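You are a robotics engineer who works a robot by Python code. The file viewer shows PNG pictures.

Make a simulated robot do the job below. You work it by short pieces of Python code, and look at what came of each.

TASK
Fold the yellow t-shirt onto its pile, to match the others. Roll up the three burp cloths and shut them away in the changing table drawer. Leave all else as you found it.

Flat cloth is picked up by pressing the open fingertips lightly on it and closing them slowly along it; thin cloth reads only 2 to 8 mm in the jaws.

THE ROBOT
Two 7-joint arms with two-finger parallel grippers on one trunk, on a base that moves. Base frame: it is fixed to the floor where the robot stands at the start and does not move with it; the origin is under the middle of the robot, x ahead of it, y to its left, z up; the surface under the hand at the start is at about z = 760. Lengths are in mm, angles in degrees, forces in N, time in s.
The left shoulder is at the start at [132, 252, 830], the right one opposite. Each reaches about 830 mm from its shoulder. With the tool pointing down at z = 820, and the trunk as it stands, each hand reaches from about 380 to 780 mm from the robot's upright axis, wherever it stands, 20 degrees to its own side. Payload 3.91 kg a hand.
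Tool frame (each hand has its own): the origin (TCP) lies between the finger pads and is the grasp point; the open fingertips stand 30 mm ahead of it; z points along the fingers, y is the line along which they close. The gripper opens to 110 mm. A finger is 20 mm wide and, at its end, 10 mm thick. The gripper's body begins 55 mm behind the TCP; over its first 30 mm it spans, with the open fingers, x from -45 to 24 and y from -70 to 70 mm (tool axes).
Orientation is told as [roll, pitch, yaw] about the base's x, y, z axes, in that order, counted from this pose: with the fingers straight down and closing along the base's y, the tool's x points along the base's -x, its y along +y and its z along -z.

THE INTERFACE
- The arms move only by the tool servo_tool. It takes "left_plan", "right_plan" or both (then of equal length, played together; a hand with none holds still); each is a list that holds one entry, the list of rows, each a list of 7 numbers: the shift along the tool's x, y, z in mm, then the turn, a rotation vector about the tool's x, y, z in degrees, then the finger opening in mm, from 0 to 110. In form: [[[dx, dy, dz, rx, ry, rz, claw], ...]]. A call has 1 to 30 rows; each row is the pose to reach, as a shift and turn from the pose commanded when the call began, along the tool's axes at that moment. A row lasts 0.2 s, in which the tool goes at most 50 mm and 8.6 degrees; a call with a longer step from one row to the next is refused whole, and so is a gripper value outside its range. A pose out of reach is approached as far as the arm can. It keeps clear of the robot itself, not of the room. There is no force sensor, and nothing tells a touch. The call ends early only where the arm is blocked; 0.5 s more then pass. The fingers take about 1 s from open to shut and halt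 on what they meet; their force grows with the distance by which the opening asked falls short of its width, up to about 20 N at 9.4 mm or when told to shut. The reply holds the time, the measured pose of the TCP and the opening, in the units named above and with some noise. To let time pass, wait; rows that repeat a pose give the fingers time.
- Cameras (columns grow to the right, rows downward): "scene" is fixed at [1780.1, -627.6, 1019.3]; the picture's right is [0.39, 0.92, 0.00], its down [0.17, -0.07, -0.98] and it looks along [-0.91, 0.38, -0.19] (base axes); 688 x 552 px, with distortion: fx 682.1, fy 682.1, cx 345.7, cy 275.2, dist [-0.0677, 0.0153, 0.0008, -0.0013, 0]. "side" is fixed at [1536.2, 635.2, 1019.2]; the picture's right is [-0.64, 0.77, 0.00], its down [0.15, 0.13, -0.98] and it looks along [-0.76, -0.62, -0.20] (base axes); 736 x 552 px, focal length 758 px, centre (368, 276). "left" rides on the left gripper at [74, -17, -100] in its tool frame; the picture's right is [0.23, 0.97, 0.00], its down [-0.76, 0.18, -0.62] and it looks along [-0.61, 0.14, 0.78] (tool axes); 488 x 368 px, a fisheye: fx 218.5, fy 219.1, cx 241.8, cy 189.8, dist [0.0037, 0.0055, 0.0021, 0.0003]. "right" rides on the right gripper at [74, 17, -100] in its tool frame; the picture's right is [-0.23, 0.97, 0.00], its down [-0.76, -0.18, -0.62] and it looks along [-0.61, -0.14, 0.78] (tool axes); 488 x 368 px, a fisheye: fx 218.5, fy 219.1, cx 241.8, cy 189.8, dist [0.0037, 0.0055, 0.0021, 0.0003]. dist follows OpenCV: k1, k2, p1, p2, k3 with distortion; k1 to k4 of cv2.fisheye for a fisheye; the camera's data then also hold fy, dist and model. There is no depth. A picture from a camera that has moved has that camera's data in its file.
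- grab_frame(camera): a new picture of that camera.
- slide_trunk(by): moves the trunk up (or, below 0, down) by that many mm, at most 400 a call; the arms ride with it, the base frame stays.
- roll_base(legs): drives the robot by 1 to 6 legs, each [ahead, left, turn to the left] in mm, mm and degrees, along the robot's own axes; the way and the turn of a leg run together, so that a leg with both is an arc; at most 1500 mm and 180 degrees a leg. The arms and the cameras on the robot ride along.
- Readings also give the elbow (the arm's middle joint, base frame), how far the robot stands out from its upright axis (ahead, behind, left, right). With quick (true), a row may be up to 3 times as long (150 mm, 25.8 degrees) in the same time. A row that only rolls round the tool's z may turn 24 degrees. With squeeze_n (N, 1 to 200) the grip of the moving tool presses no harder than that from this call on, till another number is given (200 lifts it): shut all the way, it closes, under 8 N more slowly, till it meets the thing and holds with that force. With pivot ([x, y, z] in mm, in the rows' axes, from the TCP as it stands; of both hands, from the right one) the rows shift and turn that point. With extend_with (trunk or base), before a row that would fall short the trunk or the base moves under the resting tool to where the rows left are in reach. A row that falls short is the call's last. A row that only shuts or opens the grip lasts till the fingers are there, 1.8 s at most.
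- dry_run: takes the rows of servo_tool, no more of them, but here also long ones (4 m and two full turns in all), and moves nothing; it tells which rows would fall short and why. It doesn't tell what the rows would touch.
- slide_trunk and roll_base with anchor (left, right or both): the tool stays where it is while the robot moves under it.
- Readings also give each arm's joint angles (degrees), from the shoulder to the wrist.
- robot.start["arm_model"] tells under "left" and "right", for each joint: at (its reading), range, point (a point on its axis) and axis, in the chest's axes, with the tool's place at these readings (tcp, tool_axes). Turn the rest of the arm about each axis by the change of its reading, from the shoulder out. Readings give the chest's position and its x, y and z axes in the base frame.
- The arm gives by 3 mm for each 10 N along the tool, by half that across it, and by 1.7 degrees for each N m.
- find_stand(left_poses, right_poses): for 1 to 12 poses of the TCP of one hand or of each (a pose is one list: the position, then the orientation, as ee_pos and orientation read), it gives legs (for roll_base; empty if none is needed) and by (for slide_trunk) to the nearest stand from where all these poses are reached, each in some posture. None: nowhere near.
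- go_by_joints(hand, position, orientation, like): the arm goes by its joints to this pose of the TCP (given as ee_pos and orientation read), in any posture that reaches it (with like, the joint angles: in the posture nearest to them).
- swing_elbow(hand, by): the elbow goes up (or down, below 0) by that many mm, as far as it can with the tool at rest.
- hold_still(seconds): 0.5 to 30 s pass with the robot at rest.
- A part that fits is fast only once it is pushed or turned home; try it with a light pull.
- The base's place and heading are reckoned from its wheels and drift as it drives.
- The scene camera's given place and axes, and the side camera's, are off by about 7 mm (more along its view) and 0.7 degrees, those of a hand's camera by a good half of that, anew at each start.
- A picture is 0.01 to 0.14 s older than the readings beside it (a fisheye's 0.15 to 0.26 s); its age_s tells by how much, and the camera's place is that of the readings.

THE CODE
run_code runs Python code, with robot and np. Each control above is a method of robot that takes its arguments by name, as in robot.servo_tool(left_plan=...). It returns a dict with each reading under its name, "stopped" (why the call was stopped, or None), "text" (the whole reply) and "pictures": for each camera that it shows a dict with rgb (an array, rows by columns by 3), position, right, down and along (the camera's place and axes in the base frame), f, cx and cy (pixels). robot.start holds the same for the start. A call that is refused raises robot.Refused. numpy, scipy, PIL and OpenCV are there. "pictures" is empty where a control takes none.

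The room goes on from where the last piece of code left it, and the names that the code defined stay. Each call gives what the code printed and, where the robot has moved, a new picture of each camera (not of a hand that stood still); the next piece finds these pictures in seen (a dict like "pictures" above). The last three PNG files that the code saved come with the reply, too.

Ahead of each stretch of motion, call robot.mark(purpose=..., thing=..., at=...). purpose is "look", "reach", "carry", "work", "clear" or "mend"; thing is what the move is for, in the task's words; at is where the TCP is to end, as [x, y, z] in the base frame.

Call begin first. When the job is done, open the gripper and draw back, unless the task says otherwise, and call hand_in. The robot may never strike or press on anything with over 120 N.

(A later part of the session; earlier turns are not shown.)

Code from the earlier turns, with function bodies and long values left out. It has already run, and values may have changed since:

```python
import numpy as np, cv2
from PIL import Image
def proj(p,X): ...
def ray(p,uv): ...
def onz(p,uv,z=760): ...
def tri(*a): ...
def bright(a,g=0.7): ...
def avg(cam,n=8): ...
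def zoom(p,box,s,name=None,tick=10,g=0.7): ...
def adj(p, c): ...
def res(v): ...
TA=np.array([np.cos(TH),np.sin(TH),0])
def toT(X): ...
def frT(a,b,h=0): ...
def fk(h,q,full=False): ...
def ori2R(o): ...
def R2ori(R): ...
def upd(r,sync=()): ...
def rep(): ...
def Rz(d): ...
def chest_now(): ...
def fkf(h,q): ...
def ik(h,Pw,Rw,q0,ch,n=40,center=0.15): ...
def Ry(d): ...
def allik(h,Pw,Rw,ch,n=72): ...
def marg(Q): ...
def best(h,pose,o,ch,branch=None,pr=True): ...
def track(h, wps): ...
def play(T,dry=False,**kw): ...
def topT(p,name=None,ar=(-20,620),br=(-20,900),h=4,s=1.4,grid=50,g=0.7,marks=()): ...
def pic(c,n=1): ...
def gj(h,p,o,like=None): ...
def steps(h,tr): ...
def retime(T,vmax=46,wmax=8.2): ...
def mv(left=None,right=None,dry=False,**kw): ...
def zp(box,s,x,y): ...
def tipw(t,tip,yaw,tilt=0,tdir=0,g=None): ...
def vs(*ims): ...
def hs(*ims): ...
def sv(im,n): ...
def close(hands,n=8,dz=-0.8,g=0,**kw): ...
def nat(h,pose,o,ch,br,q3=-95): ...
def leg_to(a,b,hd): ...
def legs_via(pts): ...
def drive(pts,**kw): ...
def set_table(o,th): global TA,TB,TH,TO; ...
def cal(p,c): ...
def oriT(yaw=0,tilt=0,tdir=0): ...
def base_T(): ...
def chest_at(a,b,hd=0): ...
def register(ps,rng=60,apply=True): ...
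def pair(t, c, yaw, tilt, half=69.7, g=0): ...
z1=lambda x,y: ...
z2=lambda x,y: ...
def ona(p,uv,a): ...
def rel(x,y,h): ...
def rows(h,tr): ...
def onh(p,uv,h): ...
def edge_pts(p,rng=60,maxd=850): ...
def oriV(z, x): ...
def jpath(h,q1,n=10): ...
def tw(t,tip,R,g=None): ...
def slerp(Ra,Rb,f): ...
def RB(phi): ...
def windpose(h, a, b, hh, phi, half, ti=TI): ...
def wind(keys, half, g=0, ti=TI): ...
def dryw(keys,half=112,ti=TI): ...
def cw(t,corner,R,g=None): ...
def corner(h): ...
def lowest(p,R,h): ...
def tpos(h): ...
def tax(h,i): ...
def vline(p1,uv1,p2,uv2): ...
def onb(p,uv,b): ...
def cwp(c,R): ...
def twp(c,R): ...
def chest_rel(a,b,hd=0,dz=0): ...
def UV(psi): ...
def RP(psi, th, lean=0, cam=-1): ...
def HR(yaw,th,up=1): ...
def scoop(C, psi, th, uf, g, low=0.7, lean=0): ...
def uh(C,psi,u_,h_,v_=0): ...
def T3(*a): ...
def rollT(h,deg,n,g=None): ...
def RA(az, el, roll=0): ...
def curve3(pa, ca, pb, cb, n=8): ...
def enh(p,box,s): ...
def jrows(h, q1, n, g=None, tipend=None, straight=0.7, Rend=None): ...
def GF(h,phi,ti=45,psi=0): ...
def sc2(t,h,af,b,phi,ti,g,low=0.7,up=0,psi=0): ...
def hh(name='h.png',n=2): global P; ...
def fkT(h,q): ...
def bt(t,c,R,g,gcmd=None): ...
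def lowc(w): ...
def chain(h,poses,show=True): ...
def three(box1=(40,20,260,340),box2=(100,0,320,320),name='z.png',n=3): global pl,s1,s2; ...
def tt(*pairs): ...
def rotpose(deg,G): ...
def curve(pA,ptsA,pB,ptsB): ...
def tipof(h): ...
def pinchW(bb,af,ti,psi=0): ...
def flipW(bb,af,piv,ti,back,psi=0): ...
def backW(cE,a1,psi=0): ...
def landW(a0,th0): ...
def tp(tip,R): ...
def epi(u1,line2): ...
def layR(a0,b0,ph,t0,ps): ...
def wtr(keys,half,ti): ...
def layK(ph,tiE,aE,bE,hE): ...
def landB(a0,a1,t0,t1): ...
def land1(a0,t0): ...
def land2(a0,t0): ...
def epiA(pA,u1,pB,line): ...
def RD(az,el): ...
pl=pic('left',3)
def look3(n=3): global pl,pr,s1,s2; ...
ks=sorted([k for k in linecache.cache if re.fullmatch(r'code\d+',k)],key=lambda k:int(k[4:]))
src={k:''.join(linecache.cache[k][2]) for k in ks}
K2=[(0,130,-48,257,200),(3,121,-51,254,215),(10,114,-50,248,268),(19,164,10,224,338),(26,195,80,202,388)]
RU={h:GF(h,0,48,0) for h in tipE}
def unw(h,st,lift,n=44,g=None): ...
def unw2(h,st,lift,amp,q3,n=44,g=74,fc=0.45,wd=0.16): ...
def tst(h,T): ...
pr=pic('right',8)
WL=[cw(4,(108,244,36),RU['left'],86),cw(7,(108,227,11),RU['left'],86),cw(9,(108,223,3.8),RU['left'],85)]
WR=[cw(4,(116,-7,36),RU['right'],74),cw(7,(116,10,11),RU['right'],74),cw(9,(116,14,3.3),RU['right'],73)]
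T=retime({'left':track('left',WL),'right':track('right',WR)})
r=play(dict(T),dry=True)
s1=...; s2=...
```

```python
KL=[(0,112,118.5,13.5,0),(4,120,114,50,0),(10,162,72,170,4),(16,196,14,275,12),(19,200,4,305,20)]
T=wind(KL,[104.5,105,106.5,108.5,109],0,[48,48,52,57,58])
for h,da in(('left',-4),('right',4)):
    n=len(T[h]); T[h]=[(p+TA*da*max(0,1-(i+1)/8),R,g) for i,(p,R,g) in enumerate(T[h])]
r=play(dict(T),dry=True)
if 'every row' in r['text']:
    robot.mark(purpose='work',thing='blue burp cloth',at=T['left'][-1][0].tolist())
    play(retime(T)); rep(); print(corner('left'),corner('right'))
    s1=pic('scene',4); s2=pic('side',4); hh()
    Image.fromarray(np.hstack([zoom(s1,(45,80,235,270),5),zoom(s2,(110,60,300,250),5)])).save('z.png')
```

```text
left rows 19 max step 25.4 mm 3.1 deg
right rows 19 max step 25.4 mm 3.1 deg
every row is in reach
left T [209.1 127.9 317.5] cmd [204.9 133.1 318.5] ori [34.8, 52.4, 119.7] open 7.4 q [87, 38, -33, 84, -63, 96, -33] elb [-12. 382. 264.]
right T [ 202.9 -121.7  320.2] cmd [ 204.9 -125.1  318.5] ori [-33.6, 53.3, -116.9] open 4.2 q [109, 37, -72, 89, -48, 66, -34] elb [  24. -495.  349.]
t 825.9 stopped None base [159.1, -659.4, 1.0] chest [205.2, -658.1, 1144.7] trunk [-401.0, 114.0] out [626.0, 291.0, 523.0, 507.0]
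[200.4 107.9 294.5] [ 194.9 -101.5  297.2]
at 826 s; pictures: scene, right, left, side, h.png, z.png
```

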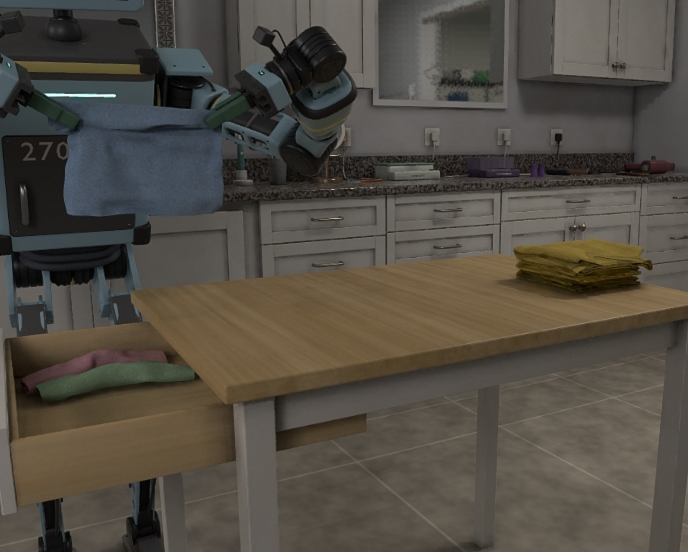

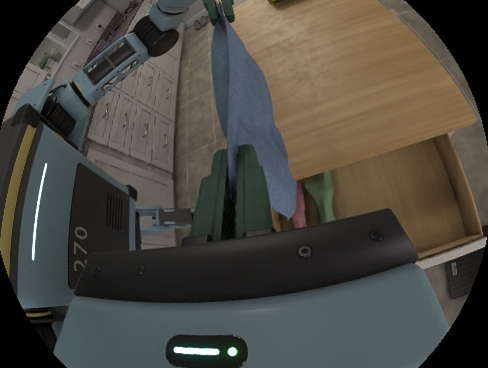

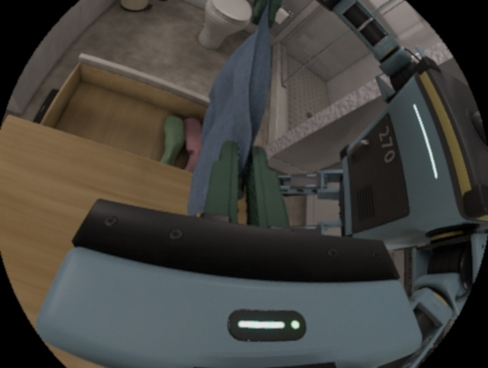

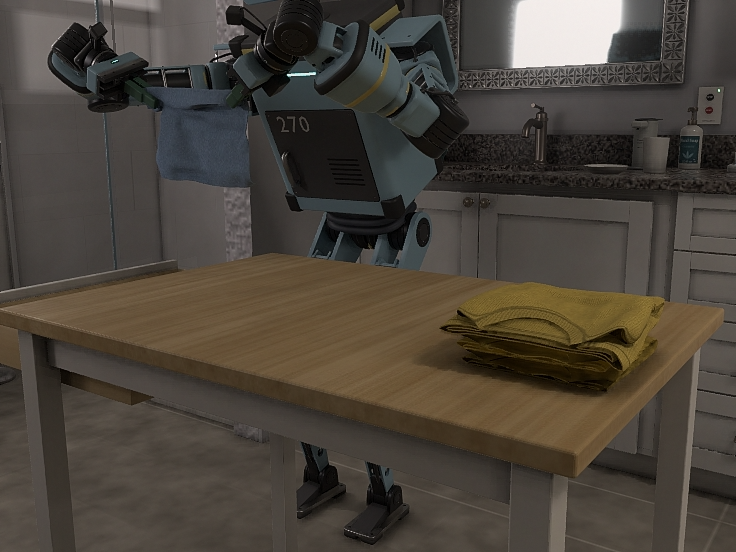

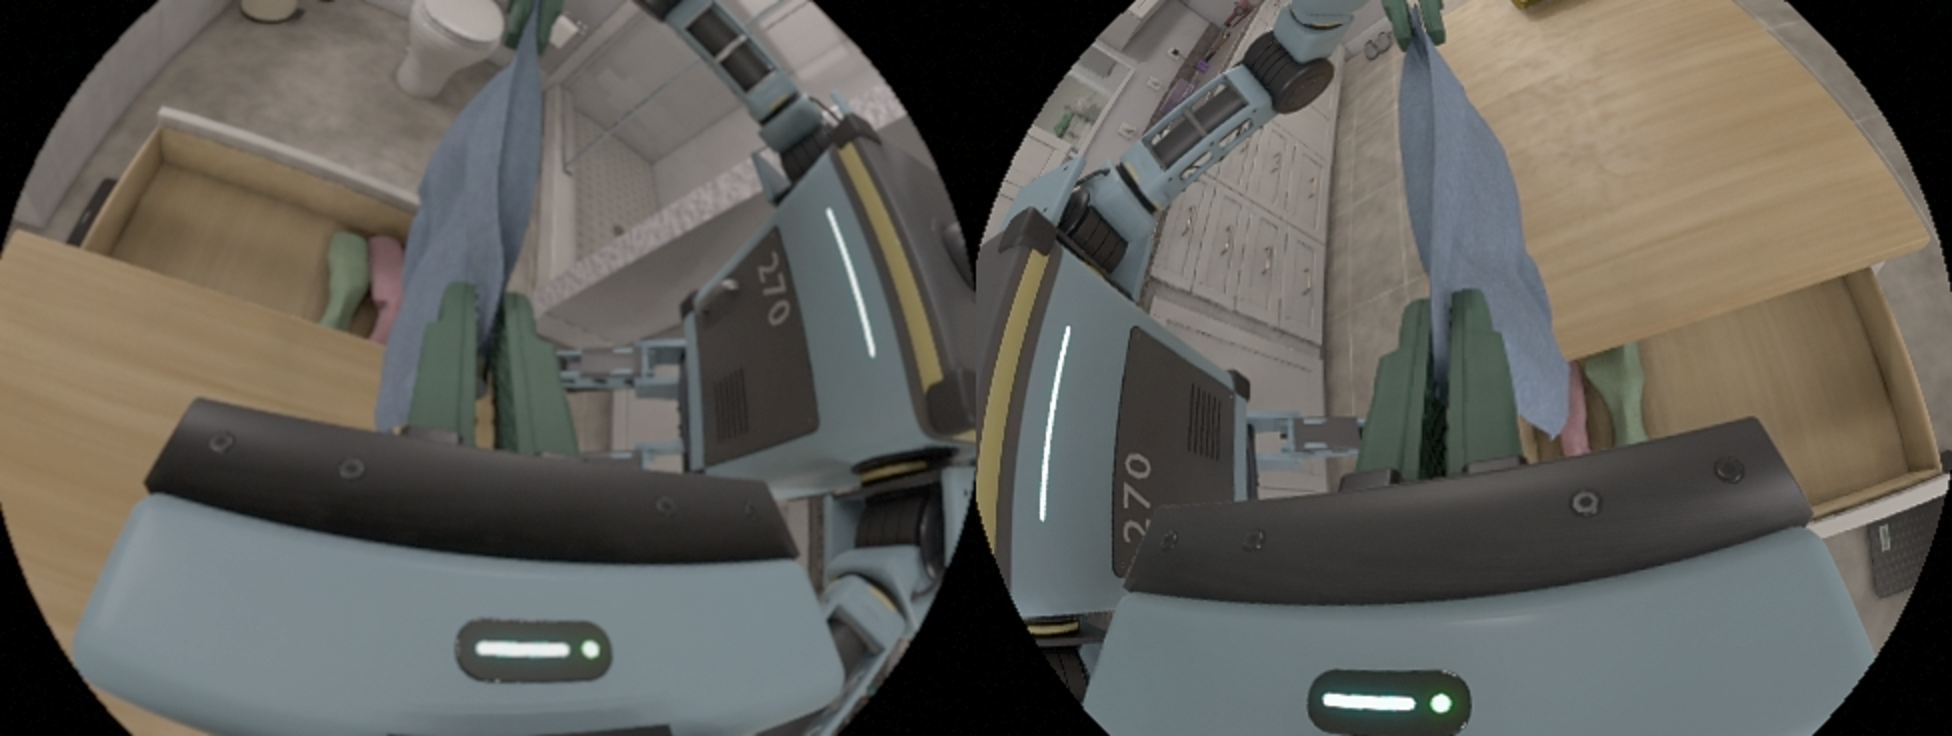

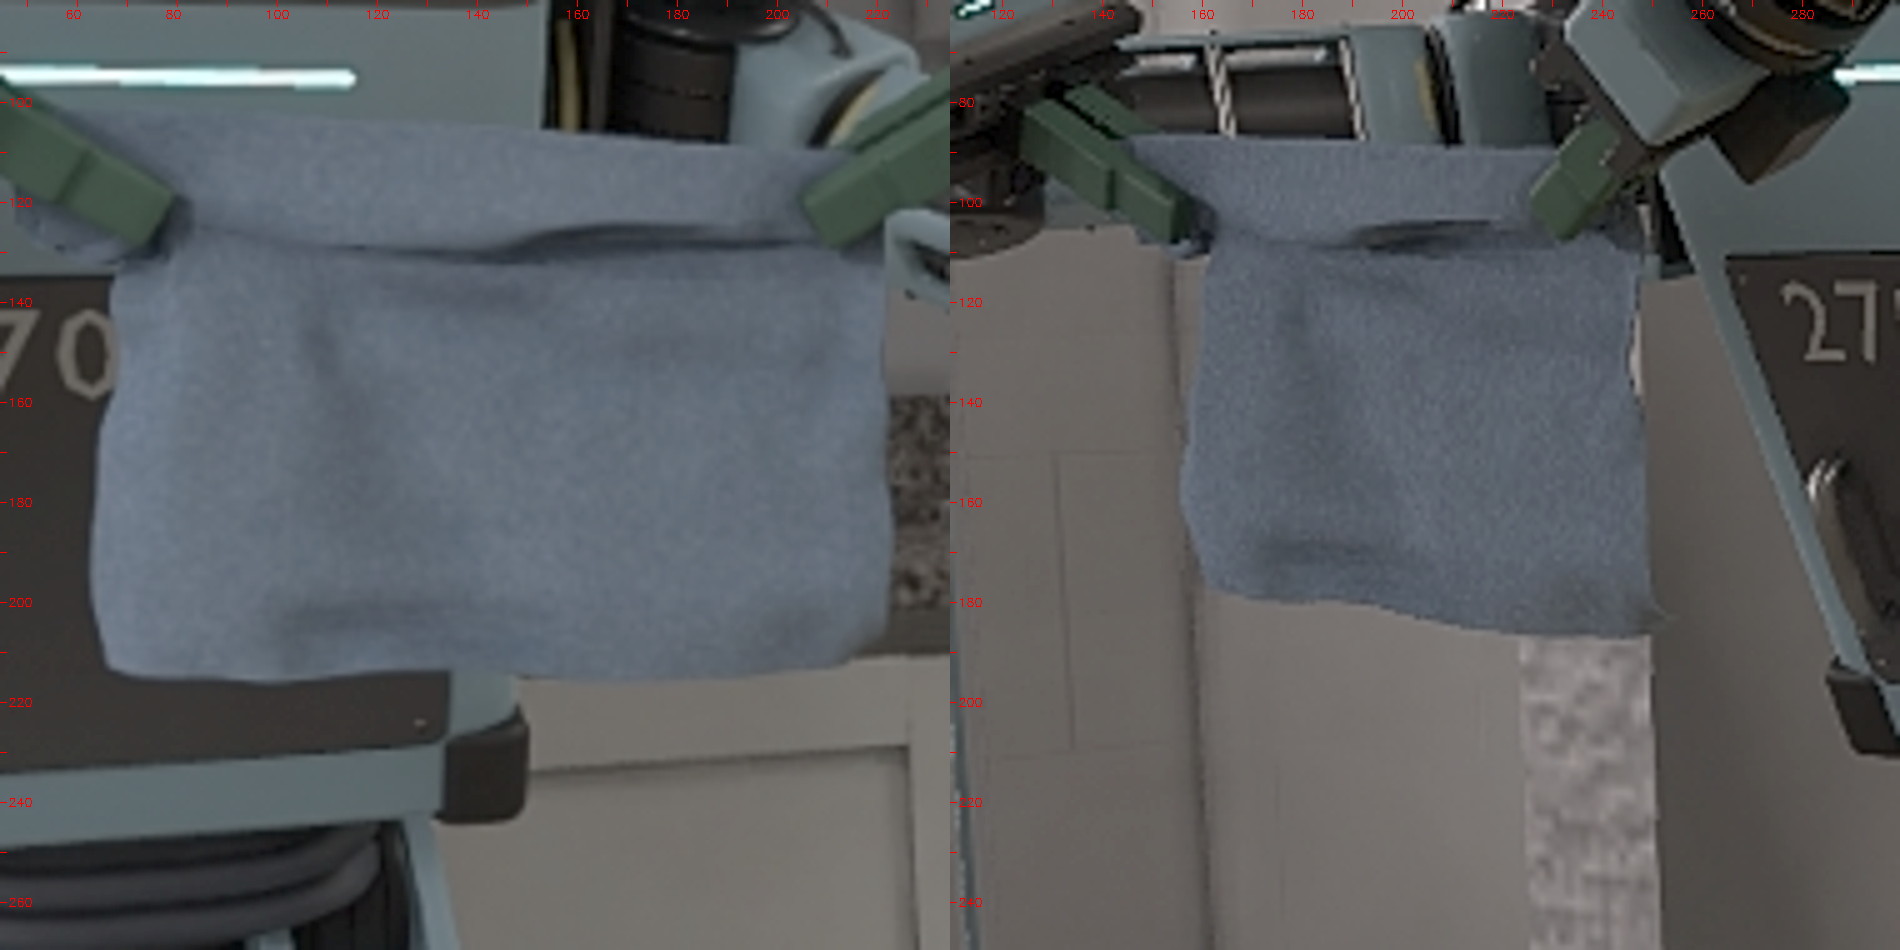

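```python
Kw=[(0,200,4,305,20),(6,190,-8,300,62),(16,164,-30,272,138),(24,130,-48,256,200)]
Tb=wind(Kw,[109,108,108,108]); T2=wind(K2,108)
r=play({h:Tb[h]+T2[h][:16] for h in Tb},dry=True)
if 'every' in r['text']:
    T=retime(Tb); robot.mark(purpose='work',thing='blue burp cloth',at=T['left'][-1][0].tolist())
    play(T); rep()
    s1=pic('scene',2); s2=pic('side',2); hh()
    Image.fromarray(np.hstack([zoom(s1,(10,110,200,280),5),zoom(s2,(130,80,320,250),5)])).save('z.png')
```

```text
left rows 40 max step 12.3 mm 8.1 deg
right rows 40 max step 12.3 mm 8.1 deg
every row is in reach
left T [127.9  76.1 242.8] cmd [125.1  80.1 242.5] ori [-144.0, -52.7, 61.0] open 6.6 q [50, 50, -46, 109, 7, 45, 78] elb [-147.  429.  180.]
right T [ 124.8 -175.1  243.1] cmd [ 125.1 -176.1  242.5] ori [145.9, -53.0, -60.3] open 4.1 q [78, 54, -83, 109, 36, 50, 50] elb [ -88. -571.  246.]
t 831.8 stopped None base [159.1, -659.4, 1.0] chest [205.5, -658.1, 1147.4] trunk [-401.0, 114.0] out [500.0, 290.0, 575.0, 574.0]
at 832 s; pictures: scene, right, left, side, h.png, z.png
```

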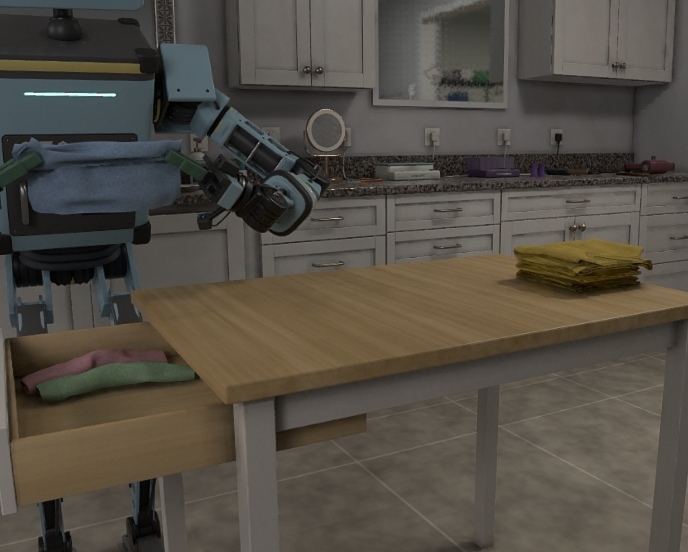

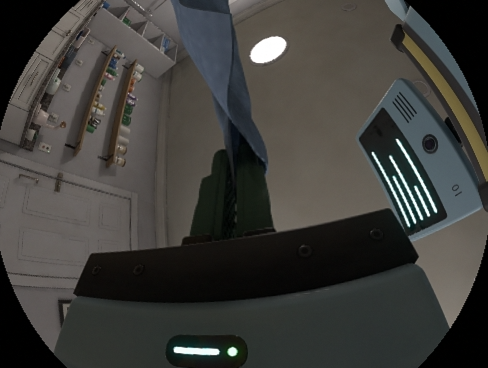

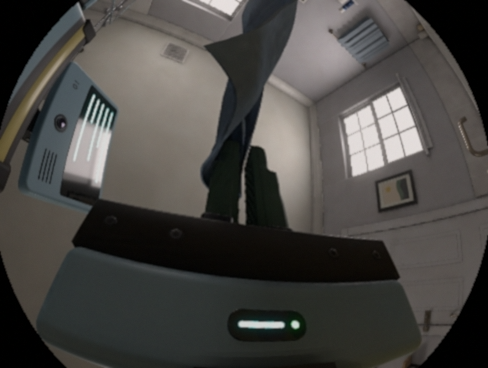

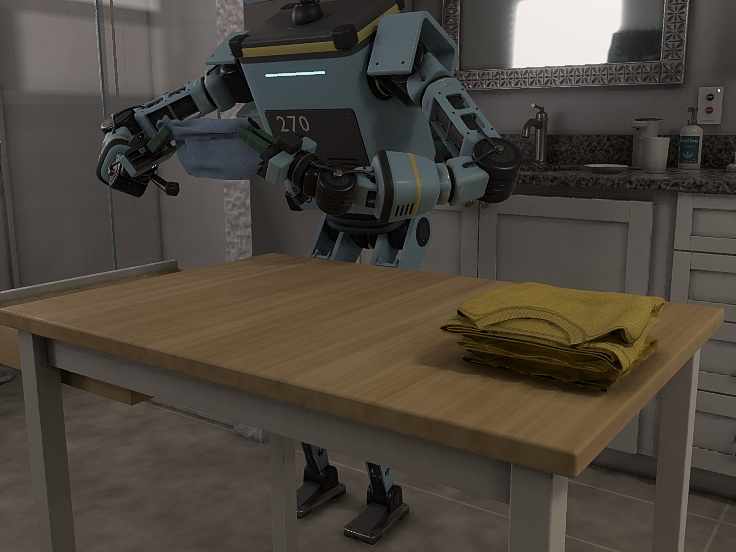

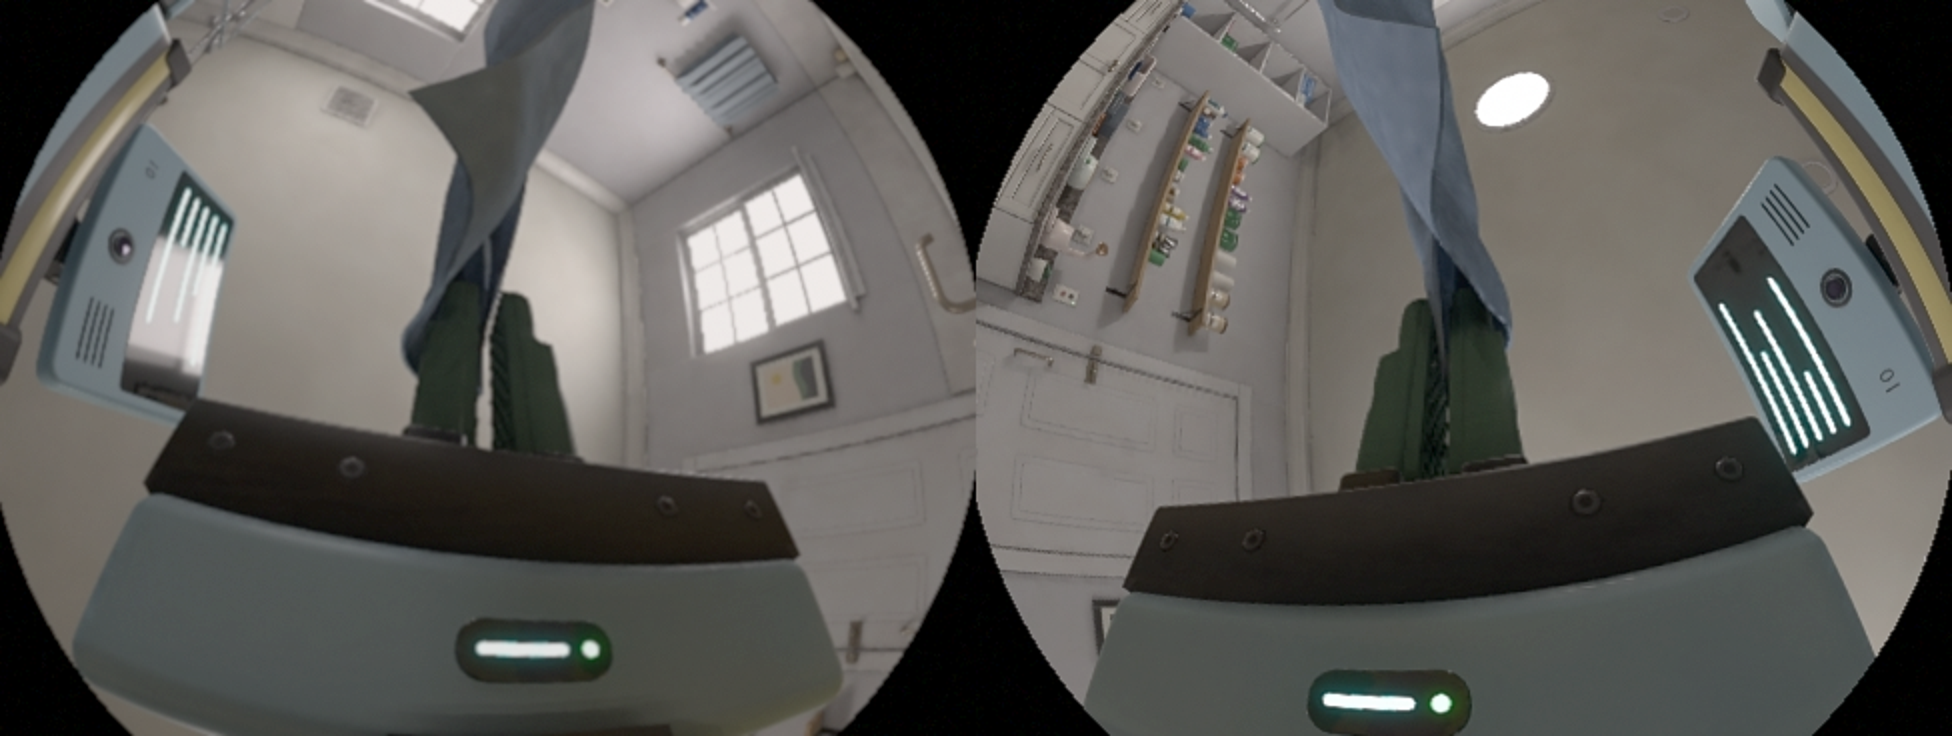

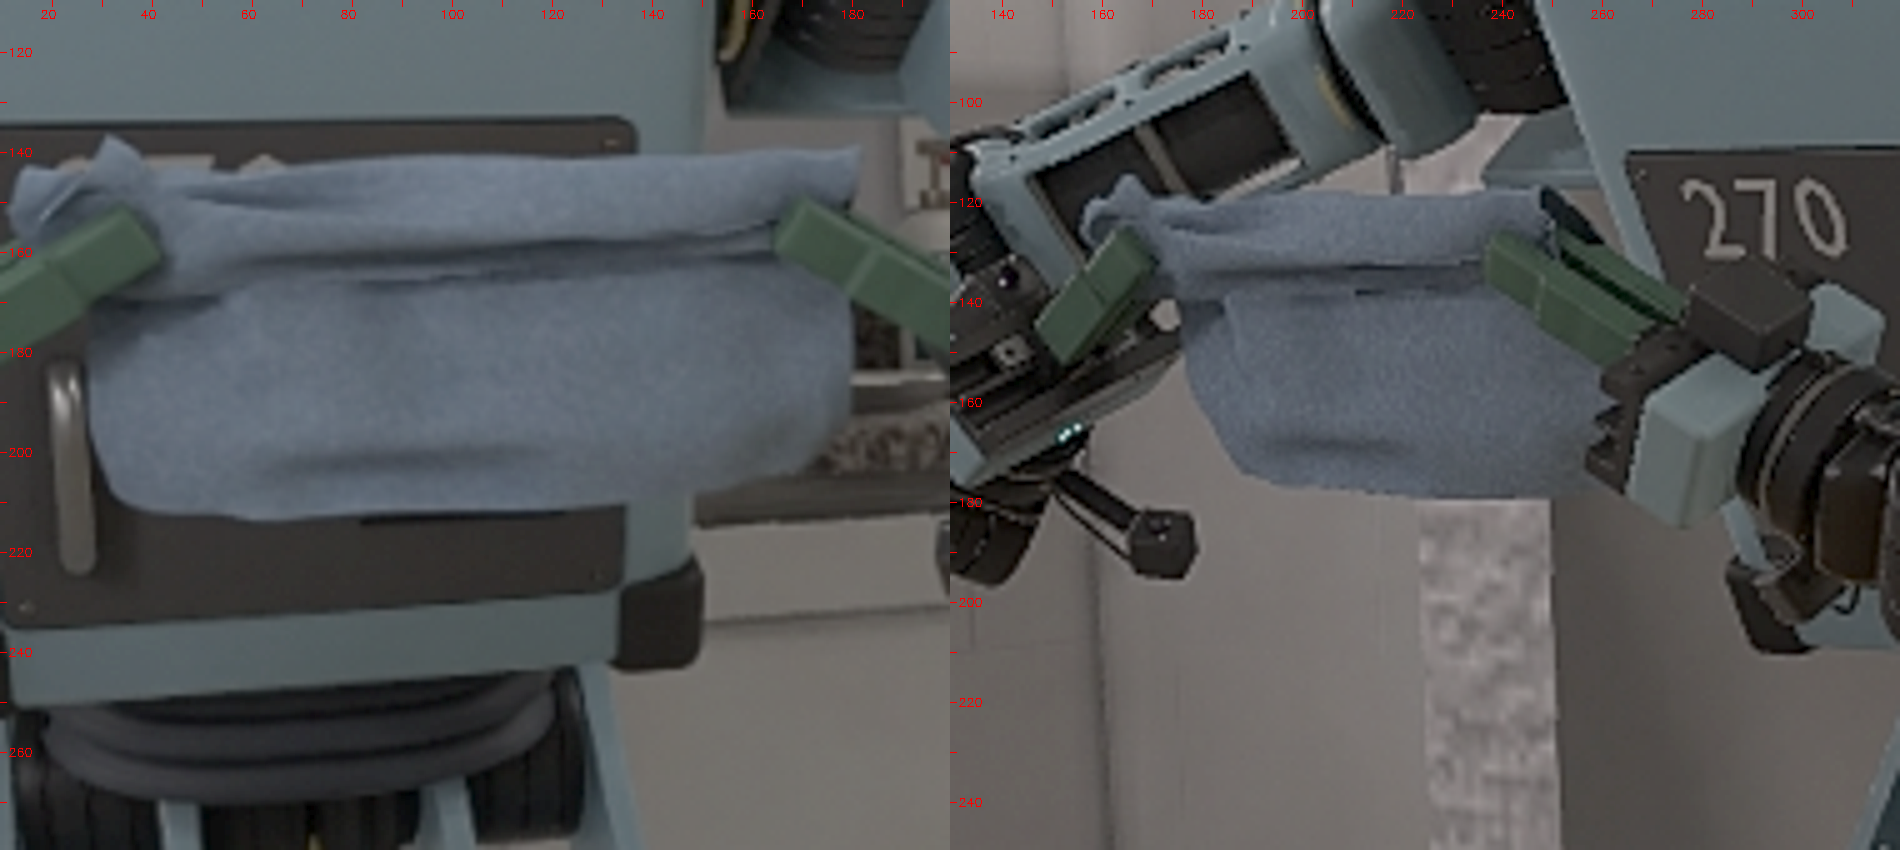

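```python
K2b=[(0,130,-48,256,200),(3,121,-51,253,215),(10,114,-50,248,268),(19,164,10,220,338),(26,185,80,180,388)]
T=wind(K2b,[108,107.5,107.5,108,108]); r=play(dict(T),dry=True)
if 'every' in r['text']:
    robot.mark(purpose='work',thing='blue burp cloth',at=T['left'][-1][0].tolist())
    play(retime(T)); rep()
    s1=pic('scene',4); s2=pic('side',4); hh()
    Image.fromarray(np.vstack([zoom(s1,(100,160,290,250),10),zoom(s2,(150,140,340,220),10)])).save('z.png')
```

```text
left rows 26 max step 14.0 mm 8.1 deg
right rows 26 max step 14.0 mm 8.1 deg
every row is in reach
left T [195.2 206.1 189.4] cmd [191.8 208.1 192.7] ori [46.2, 47.6, 128.5] open 5.8 q [97, 55, -76, 76, 142, -85, 120] elb [-51. 442. 314.]
right T [191.2 -46.7 192.5] cmd [191.8 -48.1 192.7] ori [-44.9, 48.3, -125.7] open 4.1 q [120, 25, -112, 83, 165, -46, 121] elb [  55. -433.  385.]
t 837.6 stopped None base [159.2, -659.4, 1.0] chest [205.3, -658.1, 1148.8] trunk [-401.0, 114.0] out [616.0, 290.0, 576.0, 446.0]
at 838 s; pictures: scene, right, left, side, h.png, z.png
```

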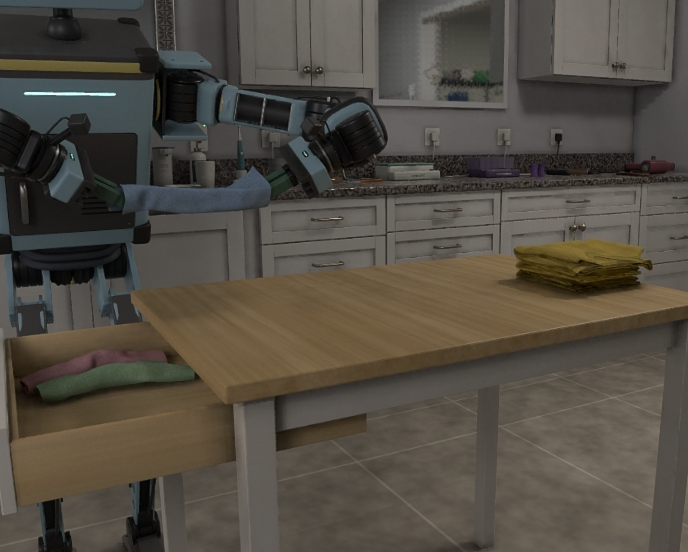

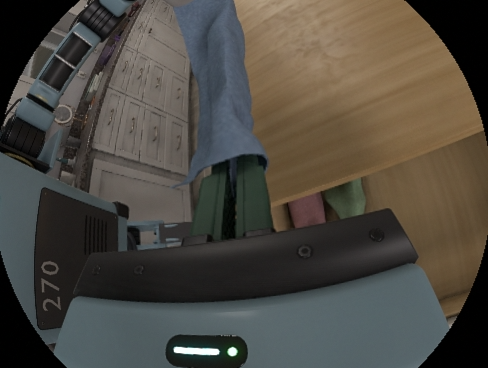

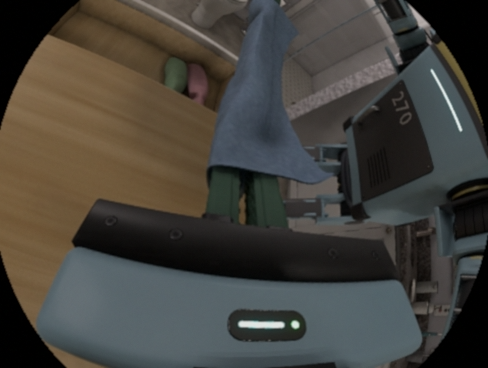

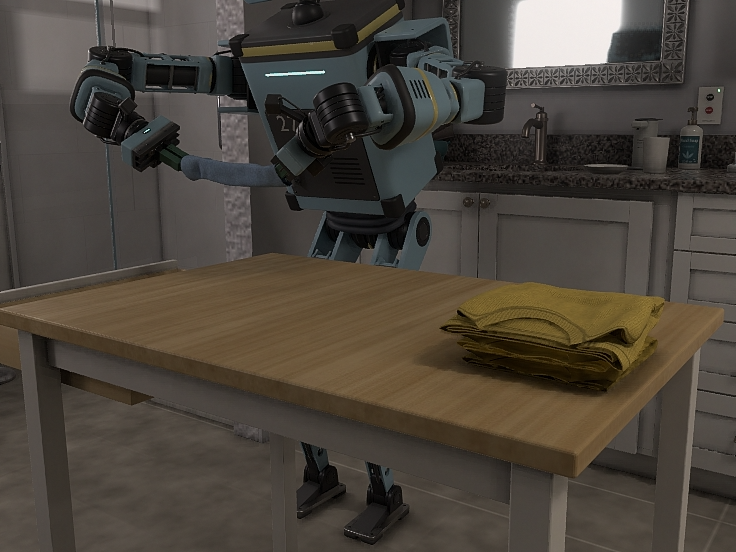

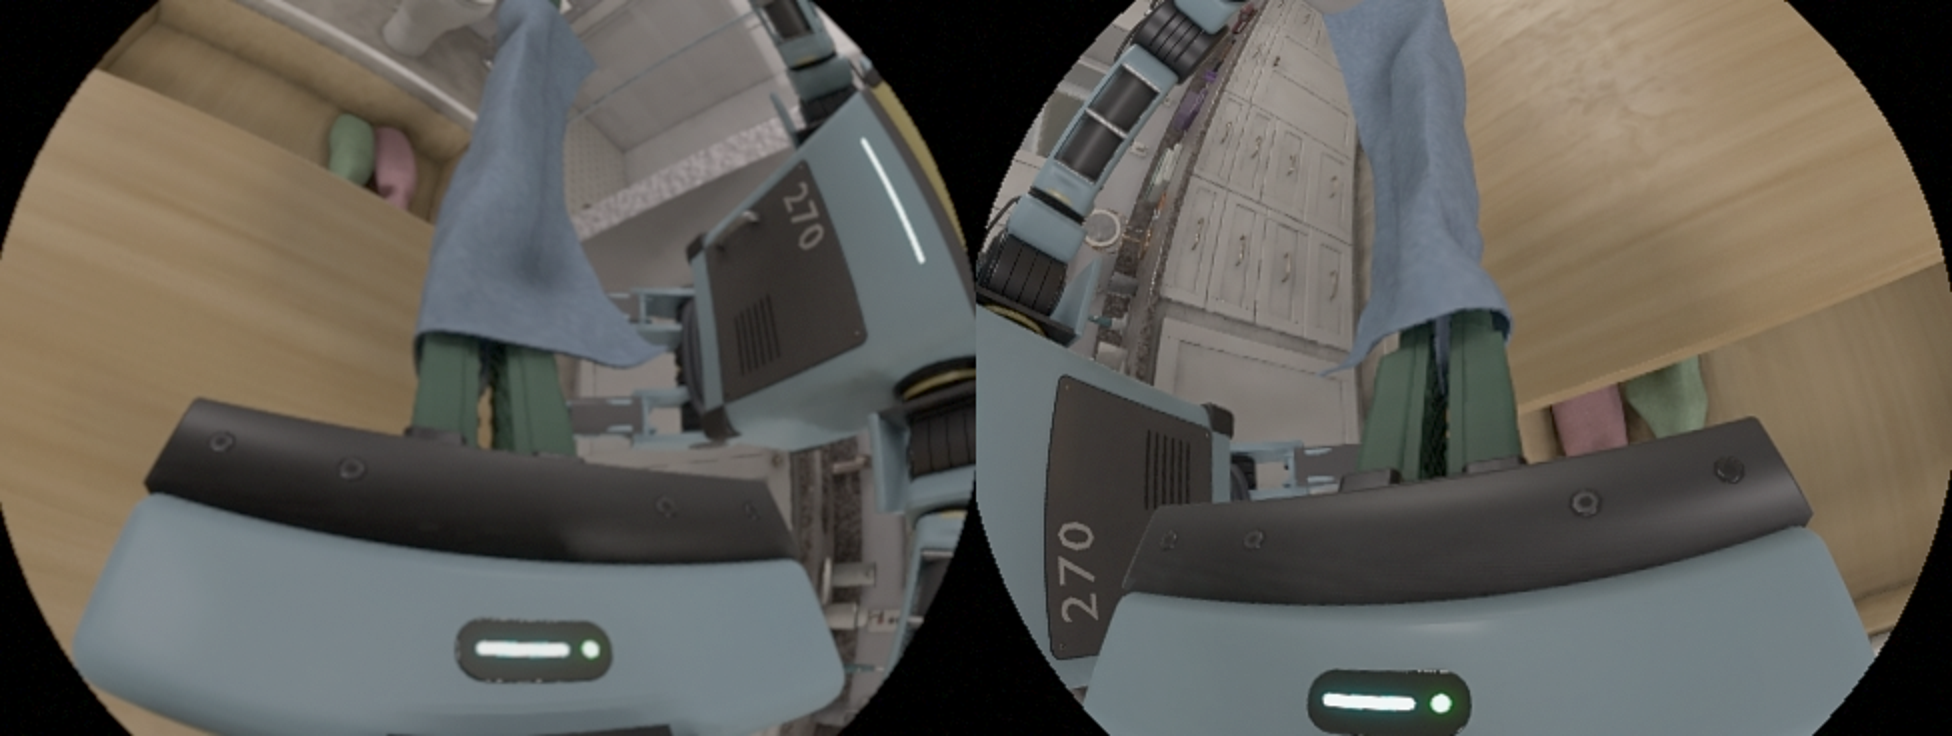

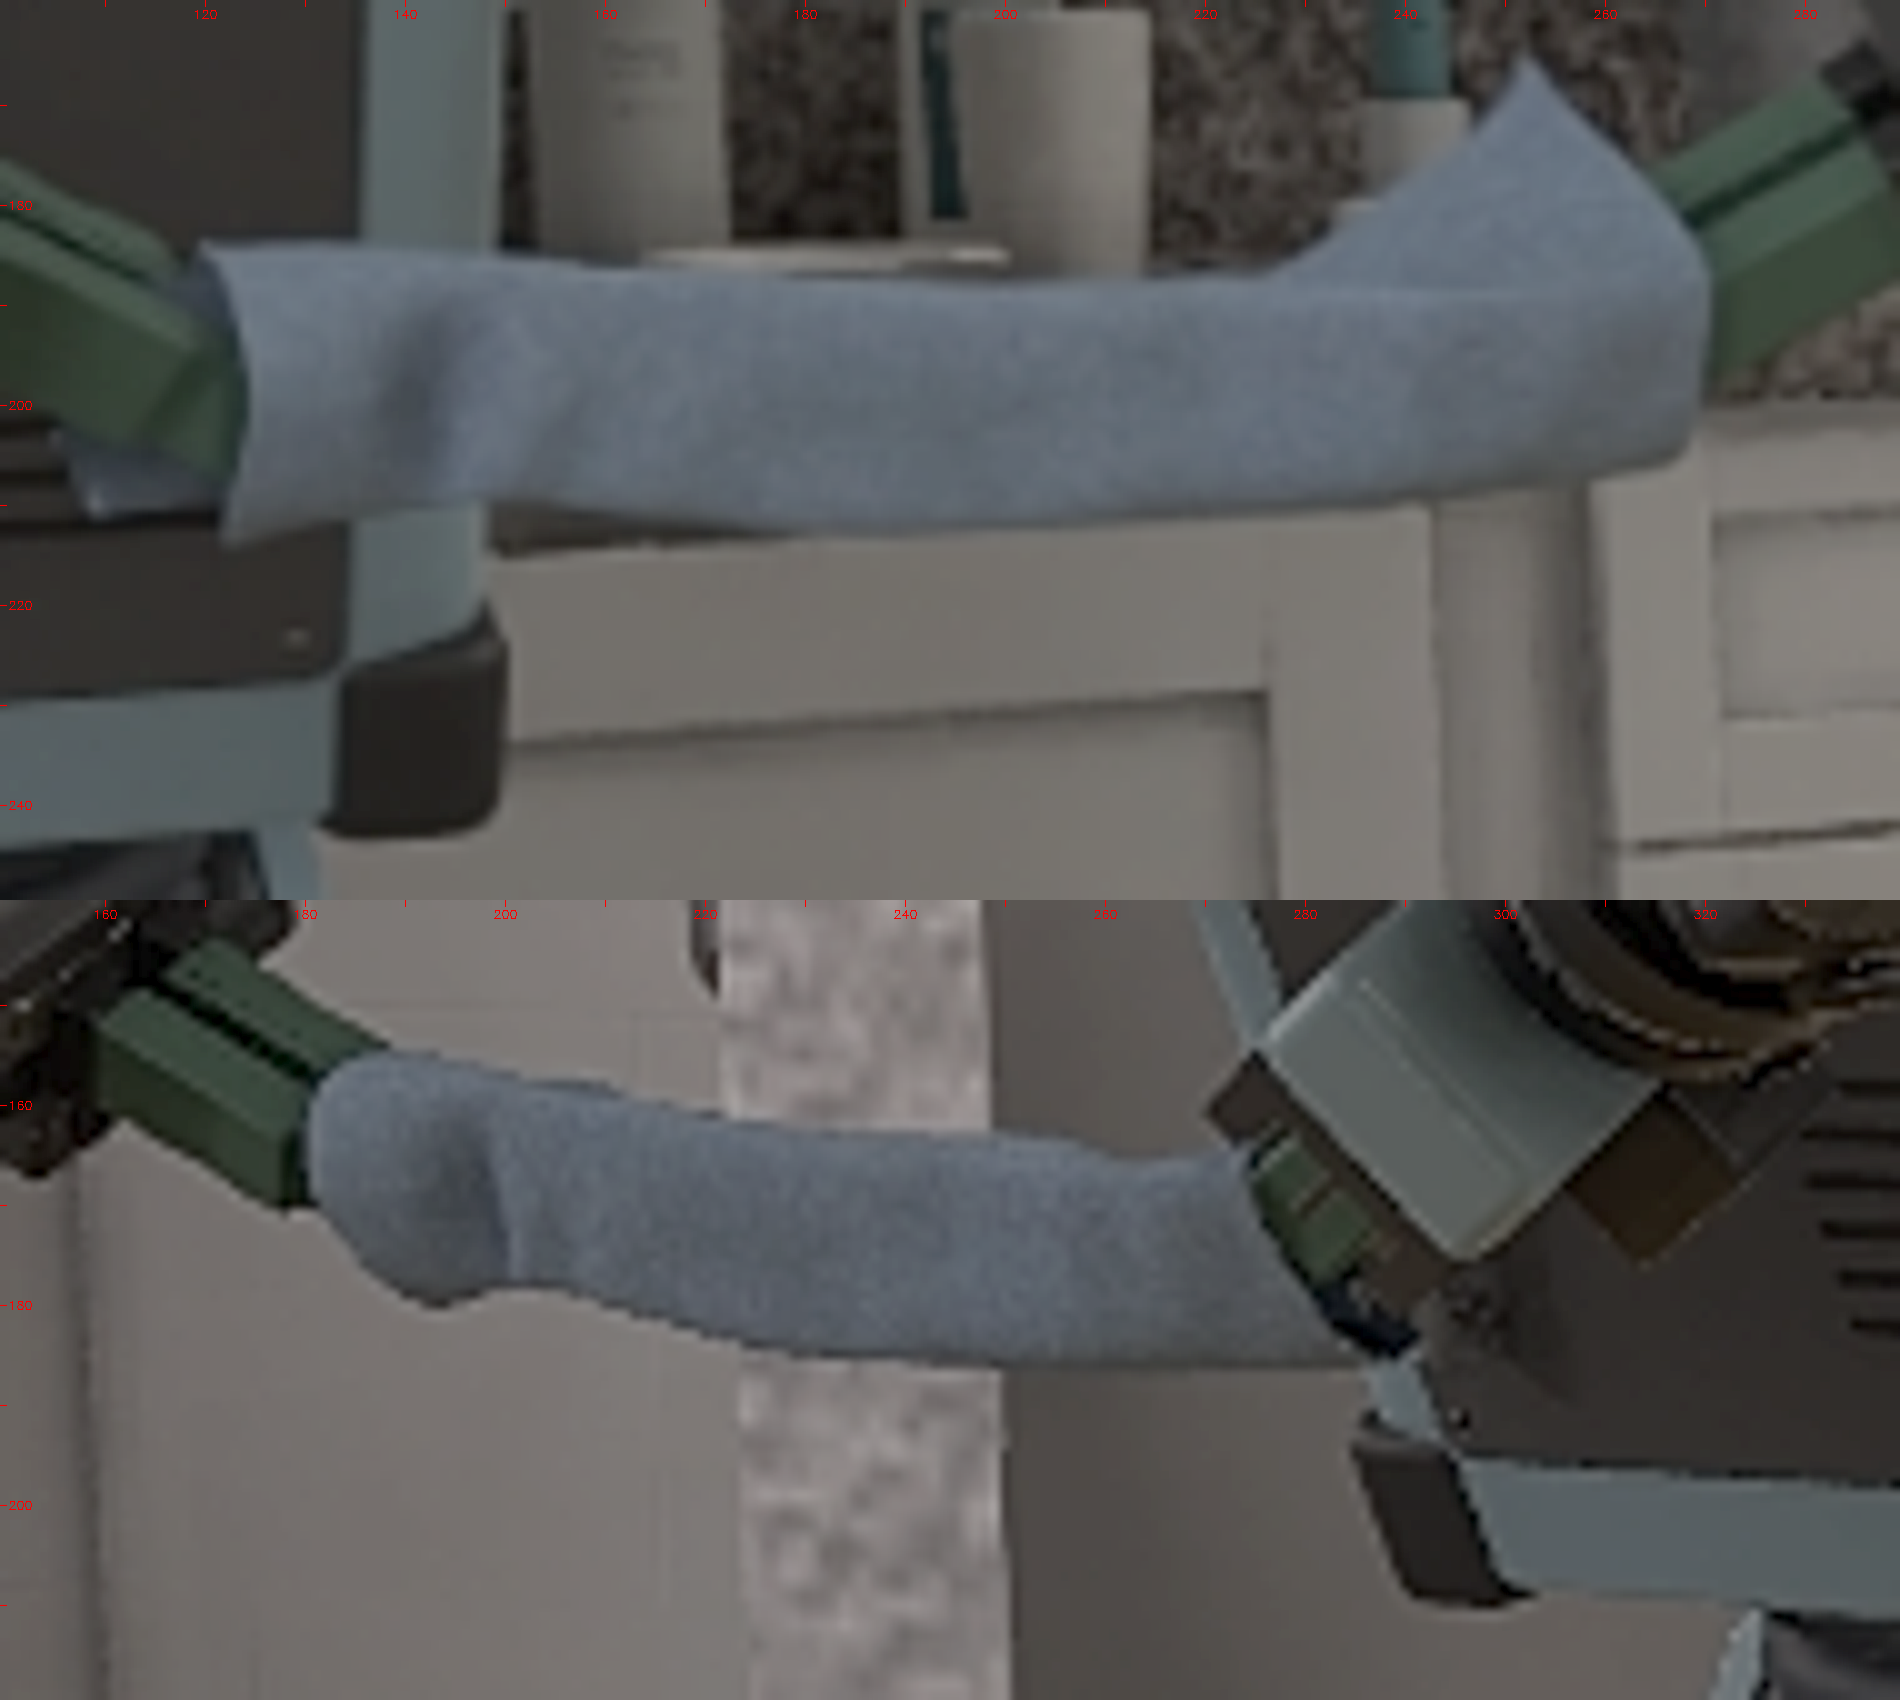

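```python
look3(8)
Image.fromarray(np.hstack([zoom(pl,(190,0,350,200),6,g=0.55),zoom(pr,(140,0,300,200),6,g=0.55)])).save('z.png')
edR=[(160,0),(172,22),(180,50),(189,80),(197,110),(198,130),(194,155),(187,175),(173,188)]
for u in((330,176),(310,155),(295,138),(284,120),(282,95),(282,70),(288,52),(297,33)): print(u,epiA(pl,u,pr,edR))
print('left corner',tt((pl,(331,176)),(s1,(252,165))))
print(corner('left'),corner('right'),tipof('left'),tipof('right'))
for u in((140,184),(170,186),(200,188),(230,188),(140,210),(170,212),(200,212),(230,210)): print(u,np.round(ona(s1,u,187)))
```

```text
(330, 176) ((array([138.8, 188.1, 221.8]), [0.0, 0.0]), array([172.,  23.]))
(310, 155) ((array([128.2, 158.8, 198.1]), [0.1, 0.1]), array([179.,  48.]))
(295, 138) ((array([ 25. ,  46.7, 101.5]), [0.0, 0.0]), array([187., 175.]))
(284, 120) ((array([106.5,  83. , 148.2]), [0.0, 0.0]), array([197., 116.]))
(282, 95) ((array([119.3,  55.7, 157.7]), [1.3, 1.3]), array([198., 126.]))
(282, 70) ((array([137.4,  35.9, 173.9]), [1.3, 1.3]), array([198., 127.]))
(288, 52) ((array([159.2,  46.6, 200.7]), [0.1, 0.1]), array([192.,  93.]))
(297, 33) ((array([176.8,  58.4, 227.4]), [0.1, 0.1]), array([182.,  56.]))
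left corner (array([156. , 197.1, 231.4]), [0.2, 0.2])
[183.2 186.1 168. ] [179.7 -26.6 170.9] [184.3 182.7 178.7] [184.3 -22.7 178.7]
(140, 184) [187.  -3. 207.]
(170, 186) [187.  44. 202.]
(200, 188) [187.  94. 197.]
(230, 188) [187. 146. 194.]
(140, 210) [187.  -6. 166.]
(170, 212) [187.  42. 160.]
(200, 212) [187.  92. 157.]
(230, 210) [187. 144. 157.]
at 838 s; pictures: z.png
```

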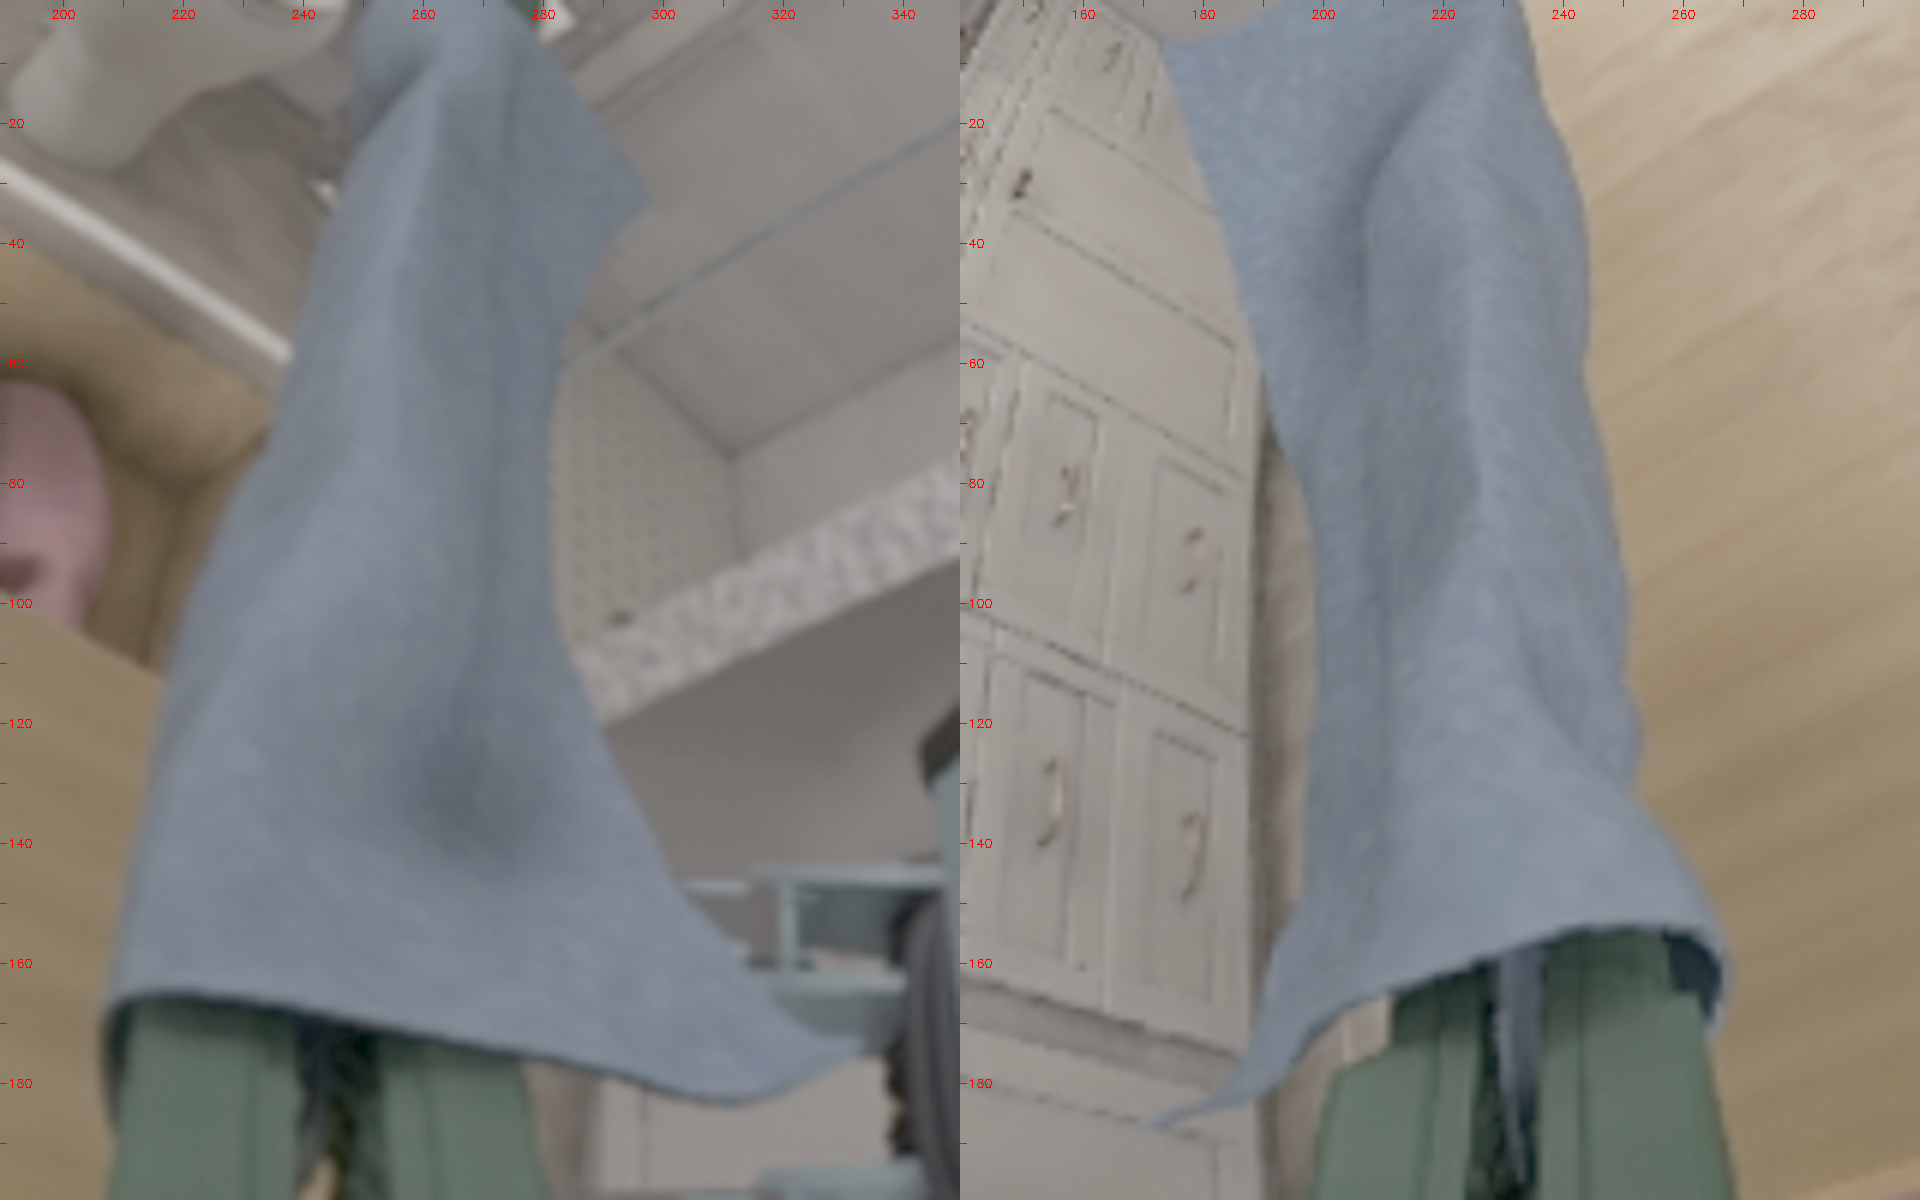

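```python
for phE,aE in((348,165),(348,140),(355,165)):
    K4=[(0,185,80,180,388),(5,183,108,145,378),(11,aE+10,136,72,phE+8),(15,aE+4,142,32,phE+1),(18,aE,142,18,phE)]
    T=wind(K4,[108,107.5,107,106.5,106.5]); r=play(dict(T),dry=True); print([lowest(*T[h][-1][:2],h) for h in T])
    if 'every' in r['text']: break
if 'every' in r['text']:
    print(phE,aE)
    robot.mark(purpose='work',thing='blue burp cloth',at=T['left'][-1][0].tolist())
    play(retime(T)); rep(); print(corner('left'),corner('right'))
    s1=pic('scene',4); s2=pic('side',4); hh()
    Image.fromarray(np.vstack([zoom(s1,(135,245,325,325),10),zoom(s2,(180,220,370,300),10)])).save('z.png')
```

```text
left rows 18 max step 14.4 mm 4.2 deg
right rows 18 max step 14.4 mm 4.2 deg
every row is in reach
[(array([155., 248.,   6.]), (-10, 12, 30)), (array([155.,  35.,   6.]), (-10, -12, 30))]
348 165
left T [162.7 266.4  34. ] cmd [162.  268.6  32.1] ori [-20.2, 56.0, 73.6] open 6.3 q [72, 64, -71, 80, 141, -60, 66] elb [-130.  476.  264.]
right T [161.6  15.8  34.4] cmd [162.   15.4  32.1] ori [22.9, 56.1, -69.5] open 4.1 q [99, 20, -110, 88, 121, -8, 114] elb [  44. -401.  273.]
t 842.2 stopped None base [159.2, -659.5, 1.0] chest [203.9, -658.0, 1146.9] trunk [-401.0, 114.0] out [539.0, 291.0, 606.0, 412.0]
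[167.3 246.4  10. ] [166.8  36.1  10.7]
at 842 s; pictures: scene, right, left, side, h.png, z.png
```

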